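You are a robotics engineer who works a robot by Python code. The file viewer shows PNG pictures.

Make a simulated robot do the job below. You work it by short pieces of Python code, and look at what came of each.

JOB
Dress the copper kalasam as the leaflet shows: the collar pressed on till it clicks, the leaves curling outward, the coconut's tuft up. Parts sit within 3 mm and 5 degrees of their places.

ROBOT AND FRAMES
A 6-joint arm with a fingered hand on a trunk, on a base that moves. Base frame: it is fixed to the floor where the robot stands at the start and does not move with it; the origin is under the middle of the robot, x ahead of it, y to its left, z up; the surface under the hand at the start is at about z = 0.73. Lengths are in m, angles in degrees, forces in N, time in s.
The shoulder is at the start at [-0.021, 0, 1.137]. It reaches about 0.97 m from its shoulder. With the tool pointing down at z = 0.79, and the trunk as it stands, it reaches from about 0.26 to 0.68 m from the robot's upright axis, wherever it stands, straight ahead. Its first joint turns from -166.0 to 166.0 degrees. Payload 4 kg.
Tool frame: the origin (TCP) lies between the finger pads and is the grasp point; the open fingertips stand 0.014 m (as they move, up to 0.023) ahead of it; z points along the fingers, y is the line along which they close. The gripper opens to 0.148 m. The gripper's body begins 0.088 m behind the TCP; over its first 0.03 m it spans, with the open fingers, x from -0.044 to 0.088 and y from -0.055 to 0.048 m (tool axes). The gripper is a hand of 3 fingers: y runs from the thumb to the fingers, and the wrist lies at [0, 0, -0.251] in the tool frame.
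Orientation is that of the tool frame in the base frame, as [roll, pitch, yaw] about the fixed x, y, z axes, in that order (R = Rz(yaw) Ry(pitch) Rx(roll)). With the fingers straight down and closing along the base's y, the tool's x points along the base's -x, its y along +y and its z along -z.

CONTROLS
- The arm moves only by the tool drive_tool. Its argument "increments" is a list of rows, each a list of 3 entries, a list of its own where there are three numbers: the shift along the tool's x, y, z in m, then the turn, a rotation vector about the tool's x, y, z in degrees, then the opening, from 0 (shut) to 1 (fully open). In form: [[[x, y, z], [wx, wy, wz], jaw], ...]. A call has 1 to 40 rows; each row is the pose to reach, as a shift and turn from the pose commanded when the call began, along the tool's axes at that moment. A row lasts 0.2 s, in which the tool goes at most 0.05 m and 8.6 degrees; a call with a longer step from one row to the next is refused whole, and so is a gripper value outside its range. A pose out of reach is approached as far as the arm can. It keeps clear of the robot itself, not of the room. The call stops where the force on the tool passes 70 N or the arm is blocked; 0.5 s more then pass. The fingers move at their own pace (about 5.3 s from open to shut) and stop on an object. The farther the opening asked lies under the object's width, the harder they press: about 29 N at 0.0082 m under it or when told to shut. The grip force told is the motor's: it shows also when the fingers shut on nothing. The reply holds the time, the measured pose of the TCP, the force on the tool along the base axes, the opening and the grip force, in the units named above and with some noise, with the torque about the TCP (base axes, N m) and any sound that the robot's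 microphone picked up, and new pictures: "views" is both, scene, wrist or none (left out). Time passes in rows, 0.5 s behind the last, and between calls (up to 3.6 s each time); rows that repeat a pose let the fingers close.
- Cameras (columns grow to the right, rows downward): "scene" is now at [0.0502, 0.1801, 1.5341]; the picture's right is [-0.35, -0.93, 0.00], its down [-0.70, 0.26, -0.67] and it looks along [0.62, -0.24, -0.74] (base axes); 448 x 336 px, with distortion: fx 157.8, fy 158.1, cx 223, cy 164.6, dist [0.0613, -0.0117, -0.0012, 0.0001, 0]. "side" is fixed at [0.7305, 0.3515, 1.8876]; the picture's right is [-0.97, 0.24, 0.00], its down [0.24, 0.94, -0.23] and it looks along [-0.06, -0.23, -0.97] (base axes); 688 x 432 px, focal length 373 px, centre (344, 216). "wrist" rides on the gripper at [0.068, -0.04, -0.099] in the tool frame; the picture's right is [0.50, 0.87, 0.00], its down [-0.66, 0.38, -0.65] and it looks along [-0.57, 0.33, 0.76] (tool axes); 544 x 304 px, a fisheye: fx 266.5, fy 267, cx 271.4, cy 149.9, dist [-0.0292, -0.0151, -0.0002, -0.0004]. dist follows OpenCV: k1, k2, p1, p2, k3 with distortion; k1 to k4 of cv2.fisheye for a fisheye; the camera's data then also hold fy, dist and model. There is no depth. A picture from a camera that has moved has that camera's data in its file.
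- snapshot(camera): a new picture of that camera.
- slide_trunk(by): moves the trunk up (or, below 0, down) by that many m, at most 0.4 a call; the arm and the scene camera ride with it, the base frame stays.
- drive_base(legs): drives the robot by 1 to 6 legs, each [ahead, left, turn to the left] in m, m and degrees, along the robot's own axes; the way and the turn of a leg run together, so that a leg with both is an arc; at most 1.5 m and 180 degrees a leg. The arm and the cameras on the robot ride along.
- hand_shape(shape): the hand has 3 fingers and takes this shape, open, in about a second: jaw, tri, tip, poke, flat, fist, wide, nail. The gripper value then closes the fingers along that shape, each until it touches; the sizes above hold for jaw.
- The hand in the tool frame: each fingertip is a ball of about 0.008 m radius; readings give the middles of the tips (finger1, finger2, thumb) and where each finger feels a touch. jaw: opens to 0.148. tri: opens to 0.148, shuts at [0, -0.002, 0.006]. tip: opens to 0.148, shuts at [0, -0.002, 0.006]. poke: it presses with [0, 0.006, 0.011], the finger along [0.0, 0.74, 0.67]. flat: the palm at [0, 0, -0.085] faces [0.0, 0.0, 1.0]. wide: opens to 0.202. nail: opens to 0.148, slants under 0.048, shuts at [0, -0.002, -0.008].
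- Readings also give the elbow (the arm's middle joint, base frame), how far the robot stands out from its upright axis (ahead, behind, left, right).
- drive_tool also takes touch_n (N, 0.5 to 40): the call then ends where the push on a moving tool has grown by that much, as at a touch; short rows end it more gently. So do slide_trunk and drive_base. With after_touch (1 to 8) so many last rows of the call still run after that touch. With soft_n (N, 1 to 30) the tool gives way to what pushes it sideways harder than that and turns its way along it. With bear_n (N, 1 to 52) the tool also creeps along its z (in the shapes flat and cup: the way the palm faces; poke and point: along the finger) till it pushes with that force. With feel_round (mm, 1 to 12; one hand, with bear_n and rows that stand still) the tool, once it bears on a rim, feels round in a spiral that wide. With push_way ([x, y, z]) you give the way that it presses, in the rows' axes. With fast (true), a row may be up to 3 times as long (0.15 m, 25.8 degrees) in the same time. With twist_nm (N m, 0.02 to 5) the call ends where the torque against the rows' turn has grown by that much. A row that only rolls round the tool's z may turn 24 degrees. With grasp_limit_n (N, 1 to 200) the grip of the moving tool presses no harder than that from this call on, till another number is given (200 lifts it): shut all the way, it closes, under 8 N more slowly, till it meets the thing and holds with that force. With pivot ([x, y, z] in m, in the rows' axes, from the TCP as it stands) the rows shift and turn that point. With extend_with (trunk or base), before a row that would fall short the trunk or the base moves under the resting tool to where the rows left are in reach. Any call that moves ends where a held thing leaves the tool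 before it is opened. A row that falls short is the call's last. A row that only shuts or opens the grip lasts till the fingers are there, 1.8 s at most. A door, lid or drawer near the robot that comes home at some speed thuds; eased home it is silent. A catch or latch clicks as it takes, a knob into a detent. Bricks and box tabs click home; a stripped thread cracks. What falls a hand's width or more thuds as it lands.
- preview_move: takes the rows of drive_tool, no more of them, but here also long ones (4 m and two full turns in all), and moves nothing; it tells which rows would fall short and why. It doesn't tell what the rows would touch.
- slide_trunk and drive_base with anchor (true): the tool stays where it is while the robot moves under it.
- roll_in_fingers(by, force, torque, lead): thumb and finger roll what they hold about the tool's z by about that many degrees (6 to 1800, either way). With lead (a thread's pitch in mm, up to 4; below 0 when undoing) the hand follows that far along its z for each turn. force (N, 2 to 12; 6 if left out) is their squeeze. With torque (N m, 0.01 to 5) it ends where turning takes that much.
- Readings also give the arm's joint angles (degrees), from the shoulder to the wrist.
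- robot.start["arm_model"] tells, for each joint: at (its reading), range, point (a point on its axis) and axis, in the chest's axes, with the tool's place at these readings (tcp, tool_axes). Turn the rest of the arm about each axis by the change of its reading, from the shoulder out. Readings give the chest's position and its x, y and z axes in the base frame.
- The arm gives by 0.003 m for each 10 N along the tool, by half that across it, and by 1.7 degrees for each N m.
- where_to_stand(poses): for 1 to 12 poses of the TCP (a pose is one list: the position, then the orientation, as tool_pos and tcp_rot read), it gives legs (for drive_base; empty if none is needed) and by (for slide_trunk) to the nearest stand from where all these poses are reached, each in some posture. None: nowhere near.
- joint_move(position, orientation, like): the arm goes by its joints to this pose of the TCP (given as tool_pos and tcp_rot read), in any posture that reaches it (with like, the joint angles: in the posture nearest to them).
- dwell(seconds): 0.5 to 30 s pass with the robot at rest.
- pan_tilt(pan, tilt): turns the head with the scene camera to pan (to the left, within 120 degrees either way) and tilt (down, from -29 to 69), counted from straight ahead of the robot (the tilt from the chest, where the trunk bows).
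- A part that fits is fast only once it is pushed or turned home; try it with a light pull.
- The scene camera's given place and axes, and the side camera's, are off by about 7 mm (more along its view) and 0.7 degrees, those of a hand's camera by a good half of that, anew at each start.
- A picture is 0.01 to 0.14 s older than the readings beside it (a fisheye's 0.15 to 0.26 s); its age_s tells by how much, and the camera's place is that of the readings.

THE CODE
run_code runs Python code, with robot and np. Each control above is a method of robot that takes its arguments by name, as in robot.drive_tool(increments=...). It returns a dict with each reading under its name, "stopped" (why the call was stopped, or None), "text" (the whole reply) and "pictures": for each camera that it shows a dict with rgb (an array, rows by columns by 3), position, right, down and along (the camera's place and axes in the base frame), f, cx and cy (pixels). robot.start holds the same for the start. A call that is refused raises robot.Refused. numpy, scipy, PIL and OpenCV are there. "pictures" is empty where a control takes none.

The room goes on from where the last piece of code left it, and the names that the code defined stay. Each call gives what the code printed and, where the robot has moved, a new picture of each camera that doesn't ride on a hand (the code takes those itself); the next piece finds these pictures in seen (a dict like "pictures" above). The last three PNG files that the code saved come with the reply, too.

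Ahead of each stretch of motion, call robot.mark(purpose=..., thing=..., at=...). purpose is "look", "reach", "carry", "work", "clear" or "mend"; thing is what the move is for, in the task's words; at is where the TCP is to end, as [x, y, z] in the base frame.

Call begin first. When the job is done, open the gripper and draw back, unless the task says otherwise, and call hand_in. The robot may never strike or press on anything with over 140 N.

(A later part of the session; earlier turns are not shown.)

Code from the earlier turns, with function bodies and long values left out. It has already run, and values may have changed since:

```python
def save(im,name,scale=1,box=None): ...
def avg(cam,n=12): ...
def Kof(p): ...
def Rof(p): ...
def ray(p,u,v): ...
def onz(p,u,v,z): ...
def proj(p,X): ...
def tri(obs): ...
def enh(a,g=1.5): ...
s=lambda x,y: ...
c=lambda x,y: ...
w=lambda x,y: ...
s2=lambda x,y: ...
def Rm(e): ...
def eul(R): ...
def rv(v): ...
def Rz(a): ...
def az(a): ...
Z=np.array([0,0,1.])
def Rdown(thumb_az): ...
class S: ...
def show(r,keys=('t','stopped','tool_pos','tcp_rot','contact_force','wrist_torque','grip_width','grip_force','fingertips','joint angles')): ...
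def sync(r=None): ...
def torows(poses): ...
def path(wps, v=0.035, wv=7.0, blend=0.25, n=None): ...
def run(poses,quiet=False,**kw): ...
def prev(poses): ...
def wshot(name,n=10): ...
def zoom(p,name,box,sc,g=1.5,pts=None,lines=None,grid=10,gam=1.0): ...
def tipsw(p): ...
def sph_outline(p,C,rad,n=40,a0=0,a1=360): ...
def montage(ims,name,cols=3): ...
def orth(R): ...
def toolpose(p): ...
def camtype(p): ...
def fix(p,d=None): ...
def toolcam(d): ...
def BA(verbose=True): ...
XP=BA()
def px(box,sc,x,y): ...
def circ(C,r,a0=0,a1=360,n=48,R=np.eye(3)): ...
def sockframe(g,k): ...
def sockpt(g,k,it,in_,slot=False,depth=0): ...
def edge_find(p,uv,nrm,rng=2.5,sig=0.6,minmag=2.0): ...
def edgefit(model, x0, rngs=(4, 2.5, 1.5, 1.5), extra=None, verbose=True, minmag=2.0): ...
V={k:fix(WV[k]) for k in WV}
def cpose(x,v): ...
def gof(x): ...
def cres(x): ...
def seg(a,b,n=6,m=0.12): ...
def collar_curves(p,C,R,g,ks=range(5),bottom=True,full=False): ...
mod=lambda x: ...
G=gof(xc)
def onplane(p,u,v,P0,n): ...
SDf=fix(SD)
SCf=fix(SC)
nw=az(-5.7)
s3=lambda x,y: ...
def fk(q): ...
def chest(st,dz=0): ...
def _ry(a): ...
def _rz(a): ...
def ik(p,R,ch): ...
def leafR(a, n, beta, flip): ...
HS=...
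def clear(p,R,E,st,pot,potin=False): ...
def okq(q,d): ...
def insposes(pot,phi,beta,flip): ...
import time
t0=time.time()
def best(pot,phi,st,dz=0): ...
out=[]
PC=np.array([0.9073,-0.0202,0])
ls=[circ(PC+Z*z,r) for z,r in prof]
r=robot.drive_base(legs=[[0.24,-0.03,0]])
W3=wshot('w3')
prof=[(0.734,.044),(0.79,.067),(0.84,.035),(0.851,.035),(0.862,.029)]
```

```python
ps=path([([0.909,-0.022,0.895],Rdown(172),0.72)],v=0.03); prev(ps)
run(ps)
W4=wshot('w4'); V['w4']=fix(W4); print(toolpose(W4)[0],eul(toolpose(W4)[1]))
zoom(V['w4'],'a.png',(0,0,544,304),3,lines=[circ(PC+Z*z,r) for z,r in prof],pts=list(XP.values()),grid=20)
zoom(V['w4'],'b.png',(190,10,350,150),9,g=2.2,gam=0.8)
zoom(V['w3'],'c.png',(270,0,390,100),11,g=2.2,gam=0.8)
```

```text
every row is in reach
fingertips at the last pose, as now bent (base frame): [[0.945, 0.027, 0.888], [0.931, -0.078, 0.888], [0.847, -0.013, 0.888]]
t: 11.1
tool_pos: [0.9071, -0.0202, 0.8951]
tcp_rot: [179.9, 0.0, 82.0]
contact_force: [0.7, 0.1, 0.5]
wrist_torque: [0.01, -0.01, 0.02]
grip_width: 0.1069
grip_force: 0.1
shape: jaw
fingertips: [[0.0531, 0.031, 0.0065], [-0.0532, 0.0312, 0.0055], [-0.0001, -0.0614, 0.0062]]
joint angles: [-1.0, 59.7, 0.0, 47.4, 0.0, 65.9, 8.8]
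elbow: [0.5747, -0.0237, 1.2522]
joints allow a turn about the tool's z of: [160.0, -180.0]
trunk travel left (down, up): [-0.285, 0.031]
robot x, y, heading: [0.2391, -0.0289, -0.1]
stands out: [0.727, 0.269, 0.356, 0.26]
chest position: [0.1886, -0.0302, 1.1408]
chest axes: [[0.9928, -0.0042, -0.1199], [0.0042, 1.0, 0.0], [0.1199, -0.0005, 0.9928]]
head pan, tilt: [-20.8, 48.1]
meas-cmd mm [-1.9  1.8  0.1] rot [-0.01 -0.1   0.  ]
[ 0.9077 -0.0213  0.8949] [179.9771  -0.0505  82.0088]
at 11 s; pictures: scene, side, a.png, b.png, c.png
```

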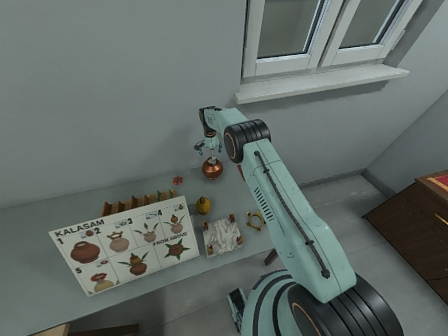

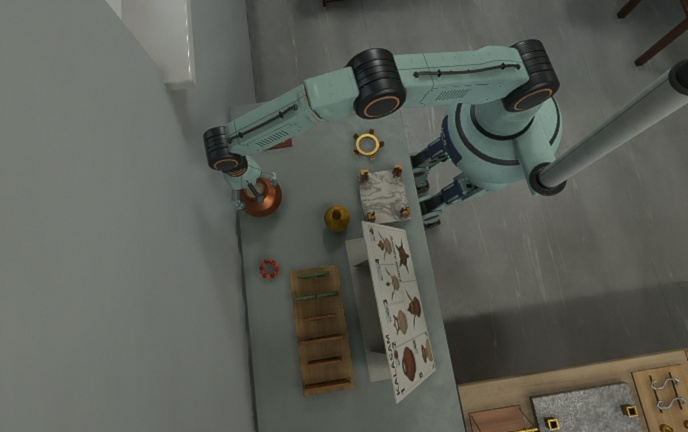

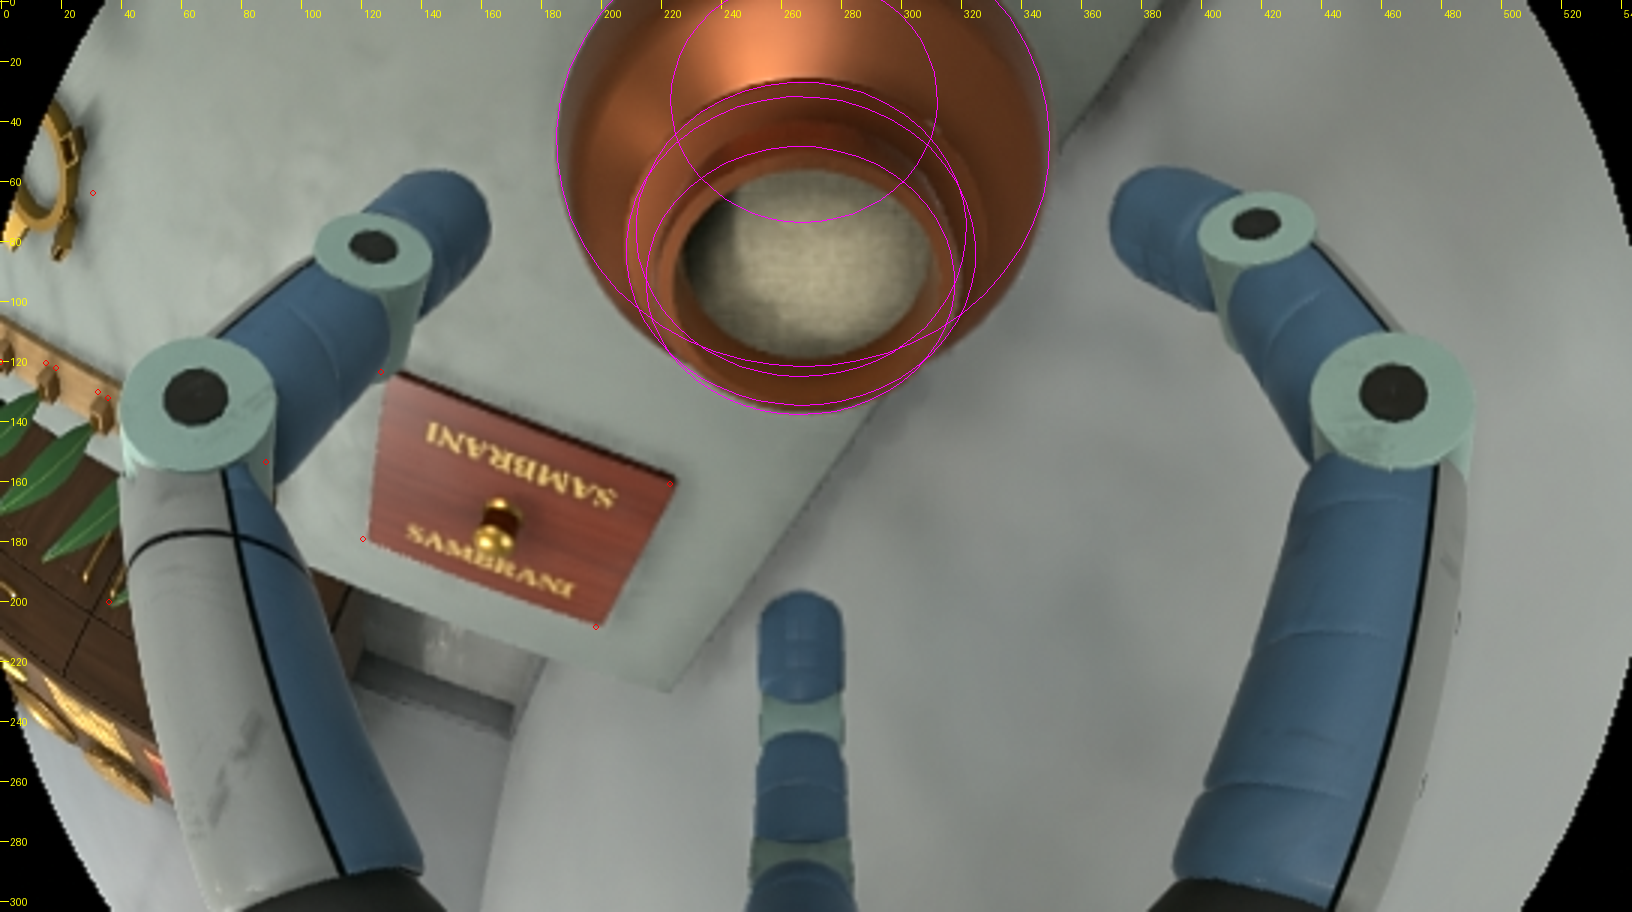

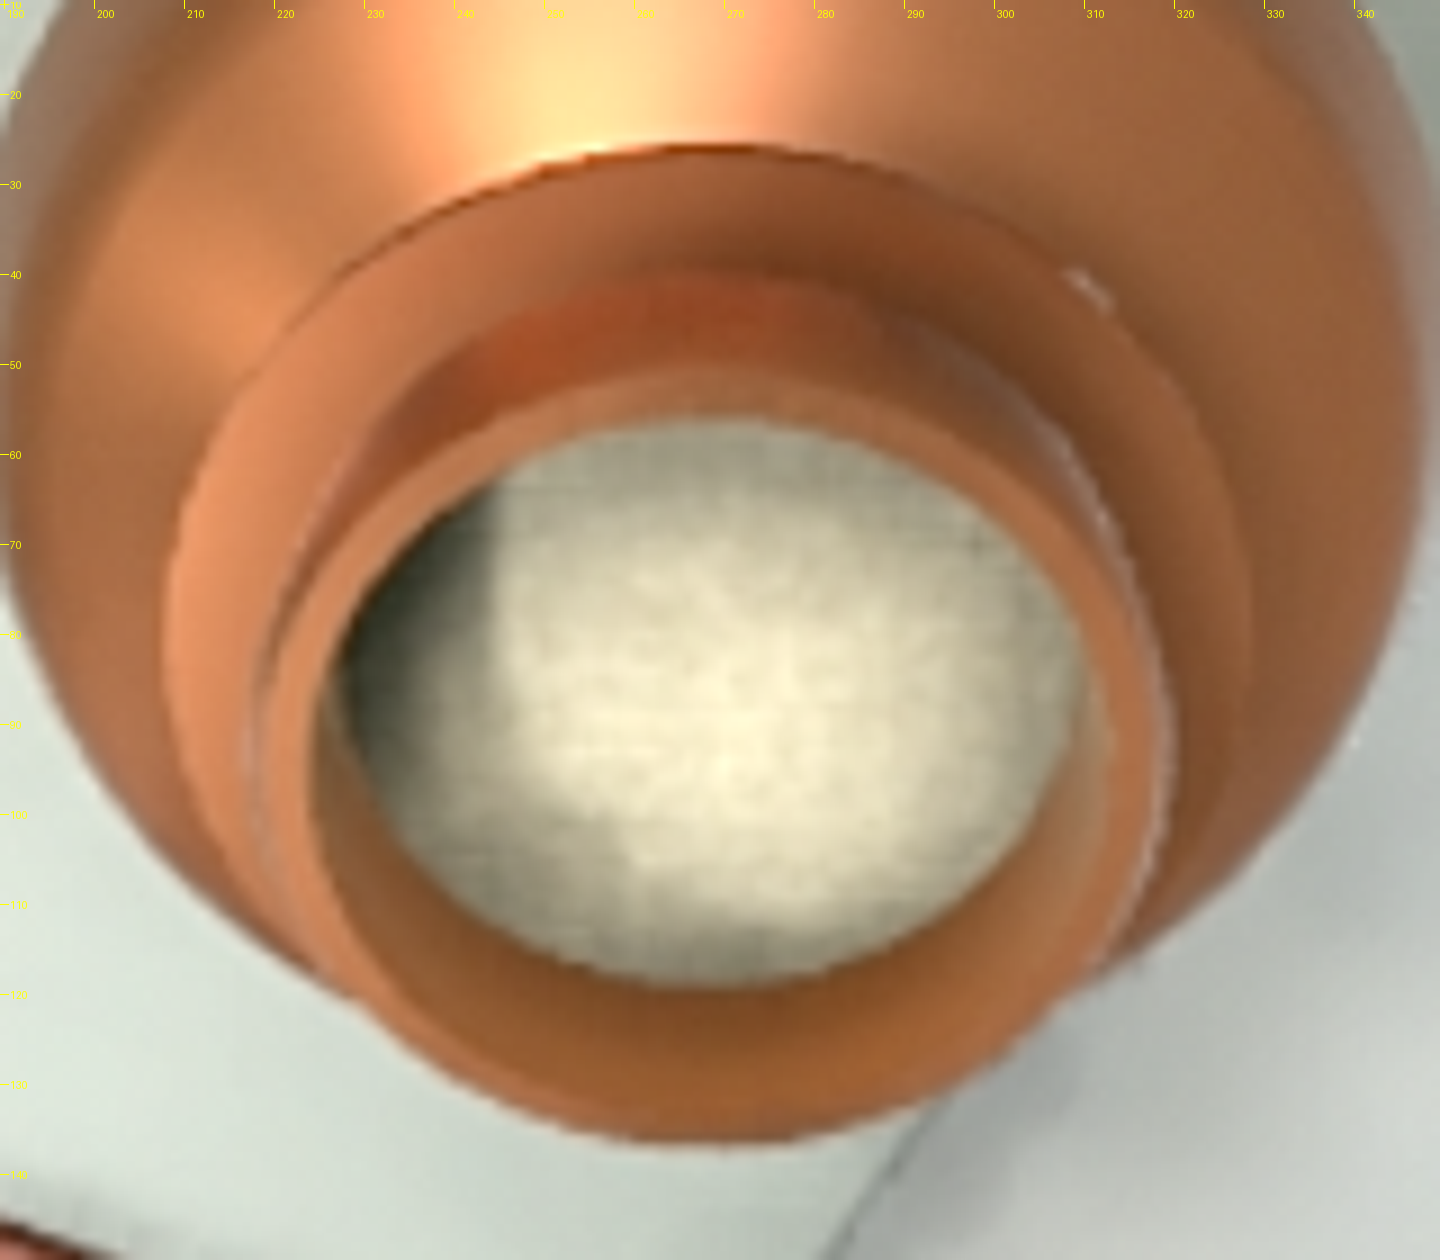

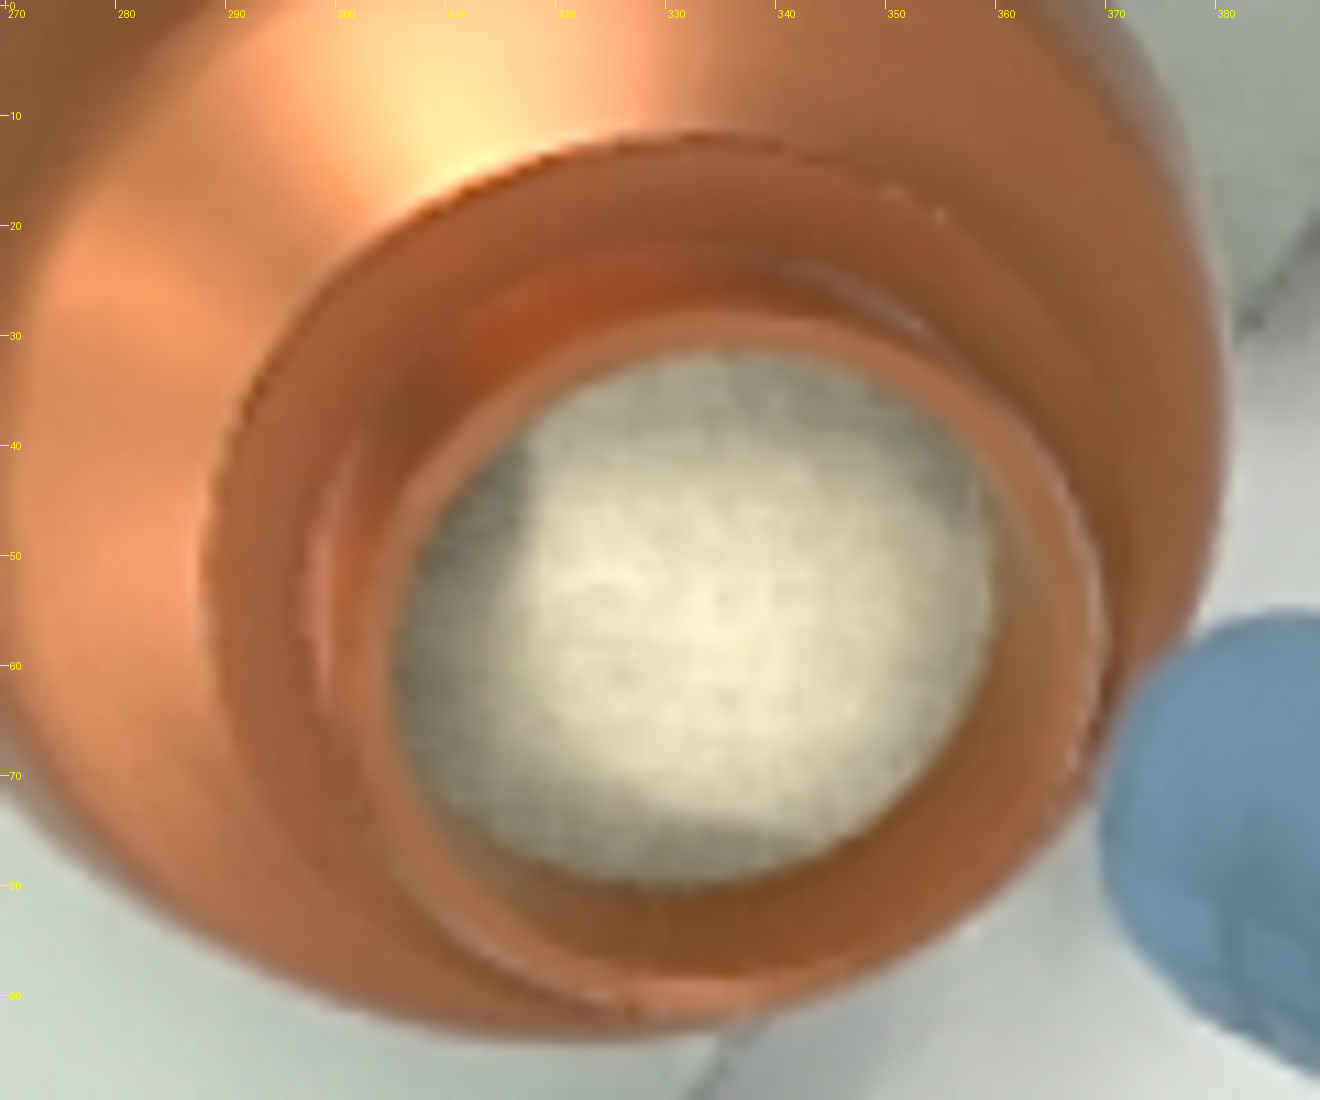

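```python
def pot_curves(p,C,g,full=False):
    o_=p['position']-C; ca=np.degrees(np.arctan2(o_[1],o_[0])); m=1e-3
    return [circ(C,g['ri']*m,ca-60,ca+60,40),circ(C,g['ro']*m,ca+150,ca+210,20),circ(C-Z*g['dr']*m,g['ri']*m,ca+115,ca+245,40),
            circ(C-Z*g['dl']*m,g['rl']*m,ca-110,ca+110,60),circ(C-Z*g['dl']*m,g['rb']*m,ca-40,ca+40,20),circ(C,g['ro']*m,ca-90,ca+90,40)]
gp=lambda x:dict(zip(['ri','ro','dr','dl','rl','rb'],x[3:]))
xp=edgefit(lambda x:[(V[v],pot_curves(V[v],x[:3]*1e-3,gp(x))) for v in('w3','w4')],[908.5,-20.5,861,25,28,14,11,36.5,29],minmag=1.2);GP=gp(xp)
montage([zoom(V[v],None,bx,sc_,g=2.2,gam=.8,lines=pot_curves(V[v],xp[:3]*1e-3,GP)) for v,bx,sc_ in(('w4',(195,15,340,145),5),('w3',(275,0,385,100),7))],'a.png',2)
def quad(P,n=14): return [seg(P[i],P[(i+1)%4],n,.08) for i in range(4)]
LID=np.array([XP[k] for k in('lid1','lid2','lid4','lid3')]);LC=LID.mean(0)
for v in('w3','w4'):
    edgefit(lambda x:[(V[v],quad((LID-LC)@Rz(x[3]).T+LC+x[:3]*1e-3)[:3])],[3,0,0,0],extra=lambda x:[x[2]/.3])
x=edgefit(lambda x:[(V['w3'],collar_curves(V['w3'],np.r_[x[:2],744.7]*1e-3,Rz(x[2]),G))],[547,-126,166])
zoom(V['w3'],'b.png',(20,0,90,70),12,lines=collar_curves(V['w3'],np.r_[x[:2],744.7]*1e-3,Rz(x[2]),G,full=True))
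```

```text
fit [908.21 -19.18 863.87  24.67  27.59  15.35  13.72  36.41  29.21] sd [0.09 0.16 0.33 0.08 0.08 0.19 0.3  0.09 0.14] n [104, 188] med px 0.21
fit [ 4.31 -0.8   0.79 -0.16] sd [0.16 0.85 0.72 0.25] n [42] med px 0.14
fit [ 3.17  1.21  0.81 -0.09] sd [0.17 0.84 0.51 0.25] n [42] med px 0.13
fit [ 538.58 -124.43  166.13] sd [0.11 0.09 0.22] n [245] med px 0.14
at 11 s; pictures: a.png, b.png
```

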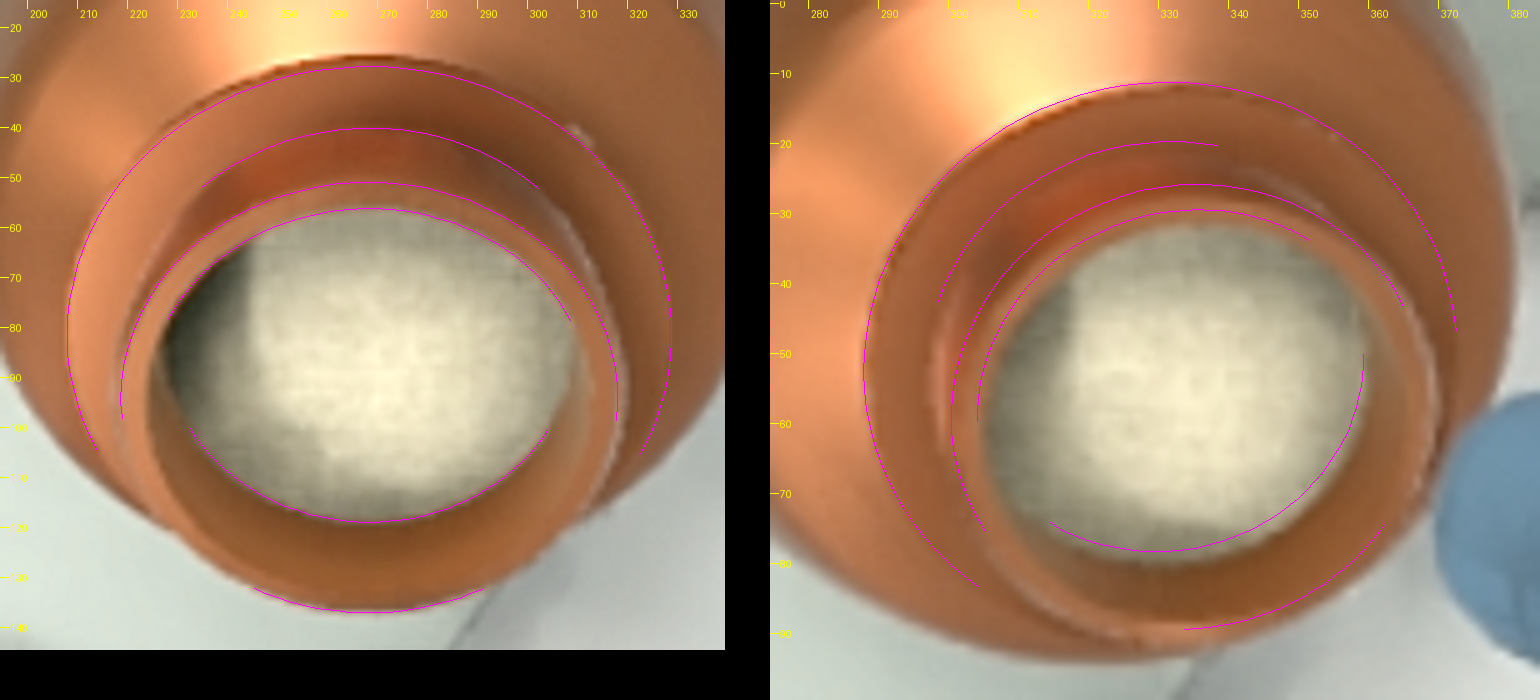

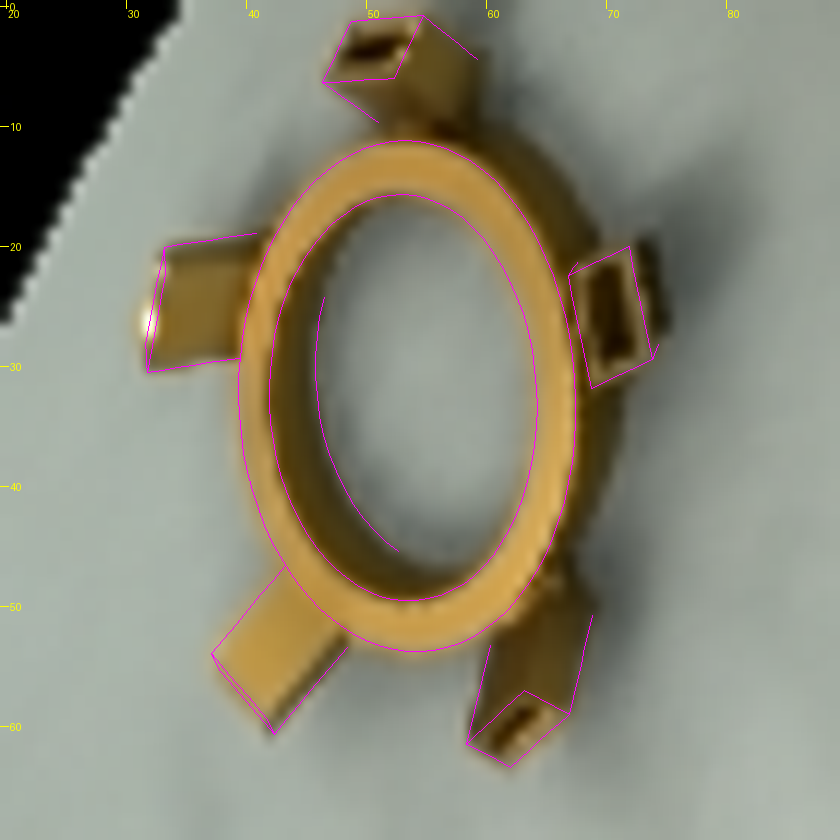

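```python
ps=path([([0.9098,-0.021,0.847],None,0.60)],v=0.02)
ps+=[(ps[-1][0],ps[-1][1],0.38)]*2
run(ps)
W5=wshot('w5'); V['w5']=fix(W5); print(toolpose(W5)[0],eul(toolpose(W5)[1]))
zoom(V['w5'],'a.png',(0,0,544,304),3,grid=20)
```

```text
t: 13.4
tool_pos: [0.9097, -0.0207, 0.8424]
tcp_rot: [179.8, -0.1, 82.0]
contact_force: [-0.7, -0.1, -2.2]
mean force: [-1.25, 0.17, -0.74]
wrist_torque: [0.02, -0.12, 0.02]
grip_width: 0.065
grip_force: 28.6
shape: jaw
fingertips: [[0.0335, 0.0206, 0.0053], [-0.0322, 0.0202, 0.0045], [-0.0002, -0.039, 0.0049]]
touch: [[0.0321, 0.0201, 0.0064], [-0.0321, 0.0188, 0.0056], [-0.001, -0.0368, -0.0019]]
joint angles: [-1.1, 64.4, 0.0, 46.6, 0.0, 61.9, 8.8]
elbow: [0.5812, -0.0261, 1.2215]
joints allow a turn about the tool's z of: [160.0, -180.0]
trunk travel left (down, up): [-0.285, 0.031]
robot x, y, heading: [0.2391, -0.0289, -0.1]
stands out: [0.724, 0.269, 0.356, 0.26]
chest position: [0.1892, -0.0302, 1.1408]
chest axes: [[0.9927, -0.0042, -0.1205], [0.0042, 1.0, 0.0], [0.1205, -0.0005, 0.9927]]
head pan, tilt: [-20.8, 48.1]
meas-cmd mm [-0.1  0.3 -4.6] rot [ 0.07 -0.21 -0.  ]
[ 0.9091 -0.021   0.8438] [179.6277  -0.0215  81.9913]
at 13 s; pictures: scene, side, a.png
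```

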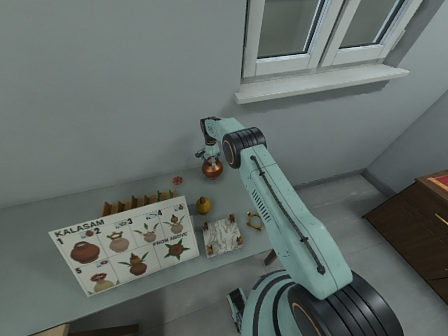

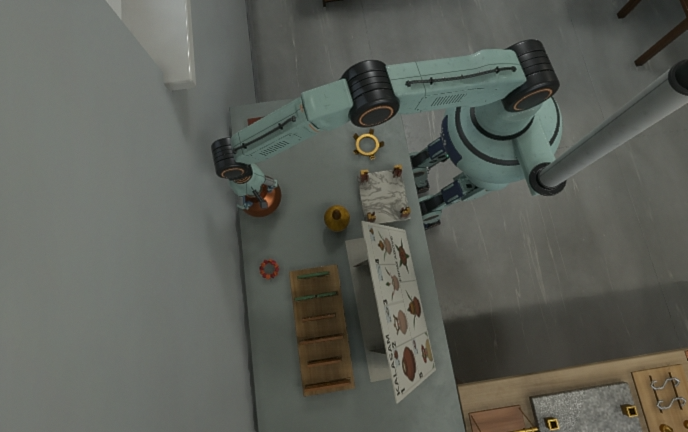

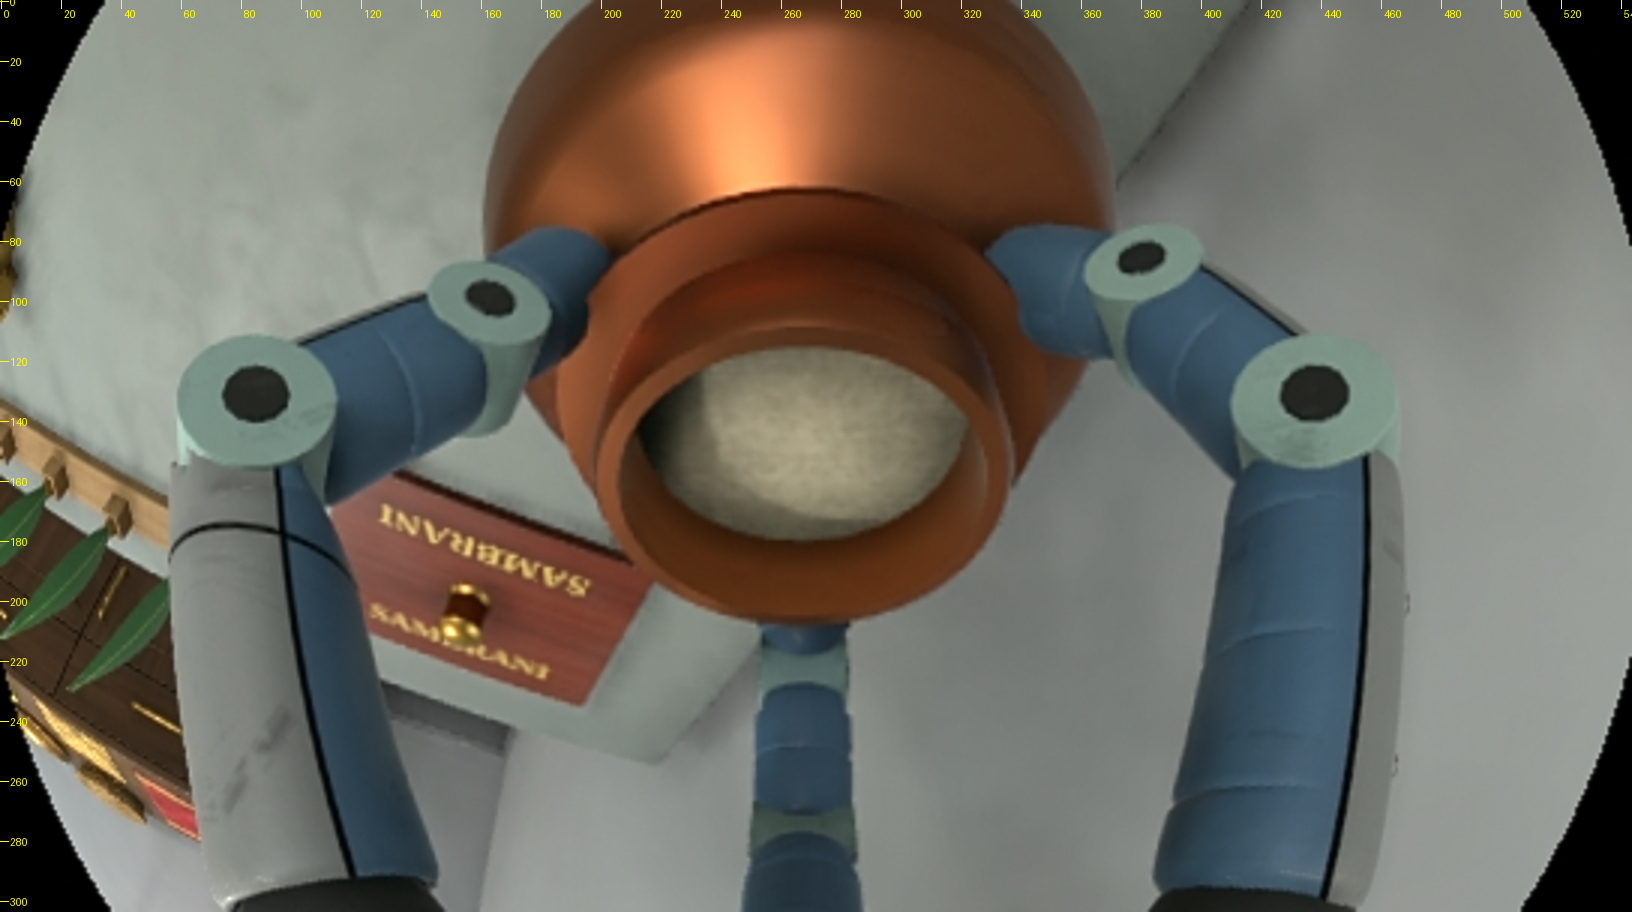

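```python
robot.mark(purpose='carry',thing='copper kalasam (pot)',at=[0.682,-0.097,0.845])
run(path([(S.p+[-0.002,0,0.02],None,None)],v=0.006),touch_n=22)
W6=wshot('w6'); V['w6']=fix(W6); print(toolpose(W6)[0],eul(toolpose(W6)[1]))
zoom(V['w6'],'a.png',(0,0,544,304),2,grid=20)
```

```text
t: 15.7
tool_pos: [0.906, -0.0192, 0.8654]
tcp_rot: [179.9, 0.0, 82.0]
contact_force: [0.4, -0.4, -12.8]
wrist_torque: [0.0, -0.03, -0.03]
grip_width: 0.0648
grip_force: 29.0
shape: jaw
fingertips: [[0.0335, 0.0206, 0.0053], [-0.0322, 0.0202, 0.0045], [-0.0002, -0.039, 0.0049]]
touch: [[0.0322, 0.0197, 0.0034], [-0.0316, 0.0167, 0.0036], [-0.0015, -0.0376, -0.001]]
joint angles: [-1.1, 61.5, 0.0, 48.5, 0.0, 62.9, 8.9]
elbow: [0.5797, -0.0276, 1.2396]
joints allow a turn about the tool's z of: [160.0, -180.0]
trunk travel left (down, up): [-0.285, 0.031]
robot x, y, heading: [0.2391, -0.0289, -0.1]
stands out: [0.721, 0.269, 0.356, 0.26]
chest position: [0.1881, -0.0303, 1.14]
chest axes: [[0.9927, -0.0042, -0.1208], [0.0042, 1.0, 0.0], [0.1208, -0.0005, 0.9927]]
head pan, tilt: [-20.8, 48.1]
meas-cmd mm [-1.8  1.8 -1.6] rot [-0.01 -0.1  -0.  ]
[ 0.9068 -0.0203  0.8652] [179.8626  -0.0207  82.0269]
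at 16 s; pictures: scene, side, a.png
```

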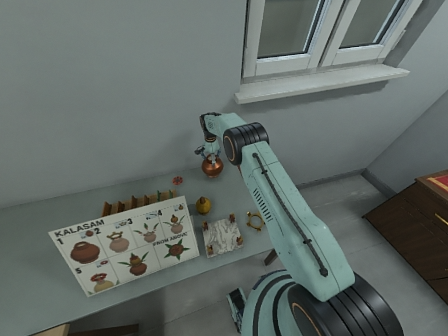

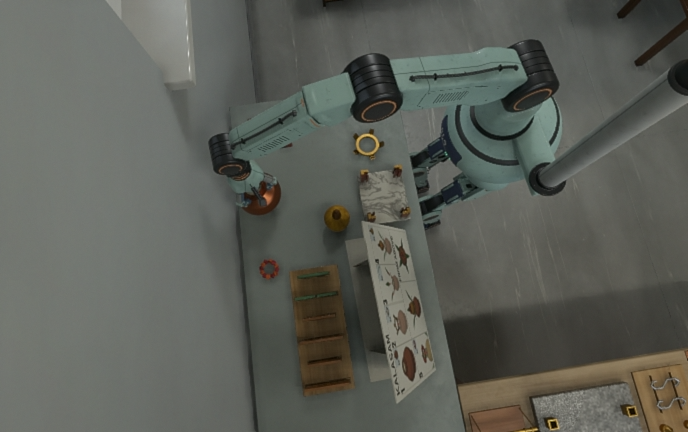

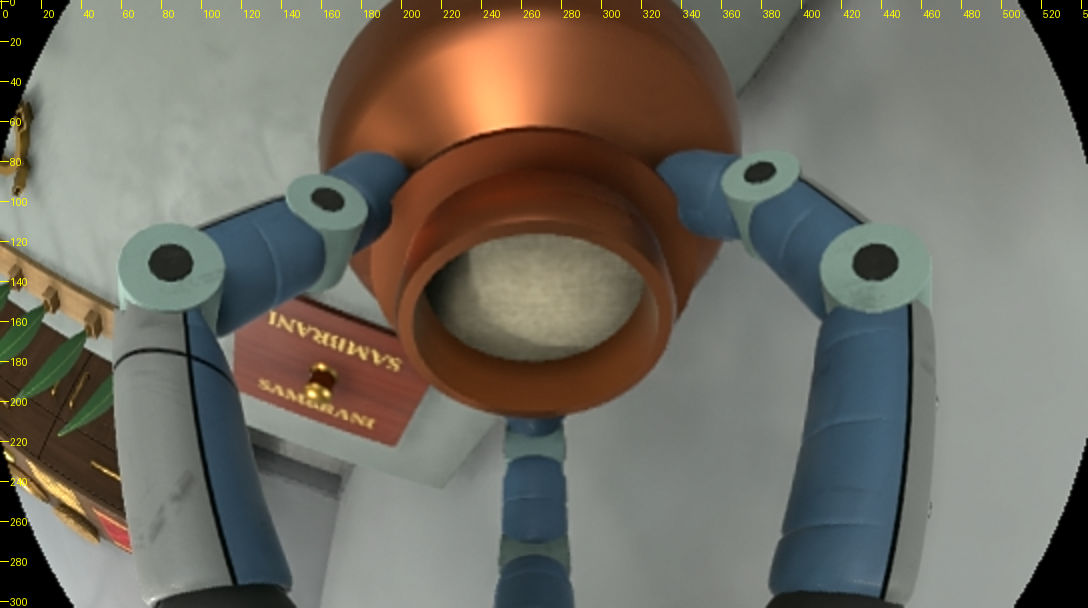

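```python
run(path([([0.70,-0.091,0.866],None,None),([0.682,-0.097,0.853],None,None)],v=0.025),quiet=True)
r=run(path([([0.682,-0.097,0.8425],None,None)],v=0.003),touch_n=13)
W7=wshot('w7'); V['w7']=fix(W7); print(toolpose(W7)[0],eul(toolpose(W7)[1]))
zoom(V['w7'],'a.png',(0,0,544,304),3,grid=20)
```

```text
meas-cmd mm [-3.  -0.4 -0.8] rot [ 0.07 -0.21 -0.  ]
t: 19.4
tool_pos: [0.6806, -0.0966, 0.8428]
tcp_rot: [179.9, 0.0, 82.0]
contact_force: [-0.5, 0.6, -9.5]
wrist_torque: [-0.01, -0.08, 0.03]
grip_width: 0.0648
grip_force: 28.9
shape: jaw
fingertips: [[0.0326, 0.0199, 0.0053], [-0.0337, 0.0185, 0.0051], [-0.0002, -0.039, 0.0049]]
touch: [[0.0312, 0.0193, 0.0044], [-0.0315, 0.0181, 0.0042], [-0.0005, -0.0371, -0.0009]]
joint angles: [7.9, 35.6, 0.0, 111.6, 2.5, 25.9, -2.3]
elbow: [0.494, -0.0685, 1.3856]
joints allow a turn about the tool's z of: [170.0, -170.0]
trunk travel left (down, up): [-0.285, 0.031]
robot x, y, heading: [0.2391, -0.0289, -0.1]
stands out: [0.495, 0.269, 0.355, 0.26]
chest position: [0.1876, -0.0304, 1.1401]
chest axes: [[0.9927, -0.0042, -0.1203], [0.0042, 1.0, 0.0001], [0.1203, -0.0006, 0.9927]]
head pan, tilt: [-20.8, 48.1]
meas-cmd mm [-1.4  0.4  0.3] rot [-0.01 -0.1  -0.  ]
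[ 0.6803 -0.0977  0.8429] [179.8779  -0.0976  82.0086]
at 19 s; pictures: scene, side, a.png
```

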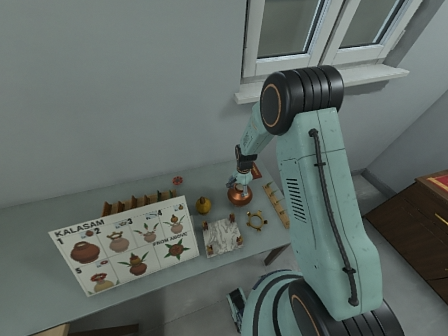

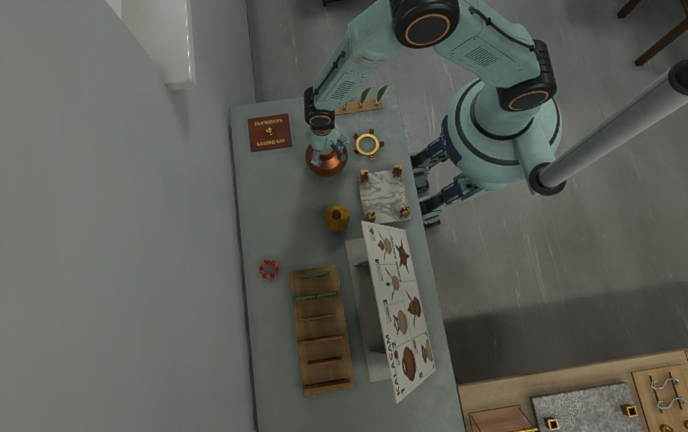

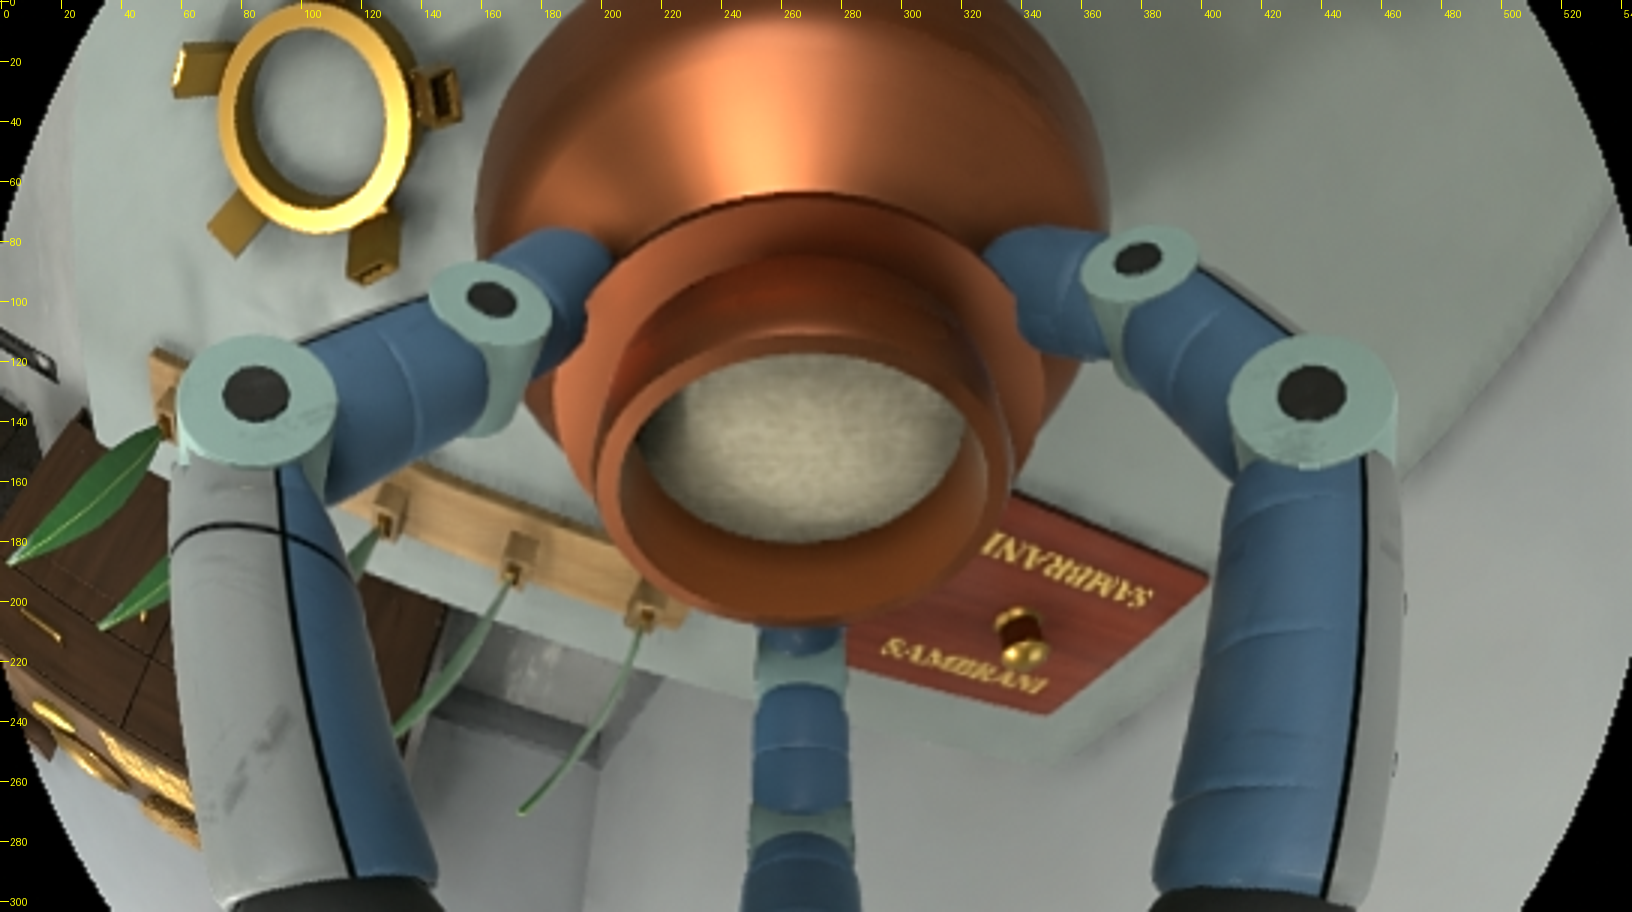

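```python
p0=S.p-[0,0,0.0015]
run([(S.p-[0,0,0.0008],S.R,0.38),(p0,S.R,0.38),(p0,S.R,0.62)],quiet=True); print(S.r['contact_force'],S.r['grip_width'])
W8=wshot('w8'); V['w8']=fix(W8)
robot.mark(purpose='clear',thing='copper kalasam (pot)',at=[0.675,-0.098,0.9])
run(path([([0.675,-0.098,0.90],Rdown(170),0.72)],v=0.03))
W9=wshot('w9'); V['w9']=fix(W9); print(toolpose(W9)[0],eul(toolpose(W9)[1]))
zoom(V['w8'],'a.png',(0,0,544,304),3,grid=20)
zoom(V['w9'],'b.png',(0,0,544,304),3,grid=20)
```

```text
meas-cmd mm [-1.4  0.2 -0.7] rot [-0.01 -0.1  -0.  ]
[0.7, 0.1, 0.1] 0.0924
t: 22.9
tool_pos: [0.6739, -0.0975, 0.9005]
tcp_rot: [-179.8, -0.2, 80.0]
contact_force: [0.4, 0.6, 0.2]
wrist_torque: [0.01, 0.0, -0.02]
grip_width: 0.1044
grip_force: 0.0
shape: jaw
fingertips: [[0.052, 0.0294, 0.0057], [-0.0527, 0.0303, 0.006], [-0.0006, -0.0613, 0.0067]]
joint angles: [8.3, 27.9, 0.0, 112.9, 2.4, 32.4, -0.5]
elbow: [0.4585, -0.0634, 1.4236]
joints allow a turn about the tool's z of: [170.0, -170.0]
trunk travel left (down, up): [-0.285, 0.031]
robot x, y, heading: [0.2391, -0.0289, -0.1]
stands out: [0.495, 0.269, 0.355, 0.26]
chest position: [0.1872, -0.0309, 1.1417]
chest axes: [[0.9928, -0.0042, -0.1199], [0.0042, 1.0, 0.0], [0.1199, -0.0005, 0.9928]]
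head pan, tilt: [-20.8, 48.1]
meas-cmd mm [-1.1  0.5  0.5] rot [0.23 0.16 0.  ]
[ 0.6748 -0.097   0.9013] [-179.9696   -0.2895   79.9262]
at 23 s; pictures: scene, side, a.png, b.png
```

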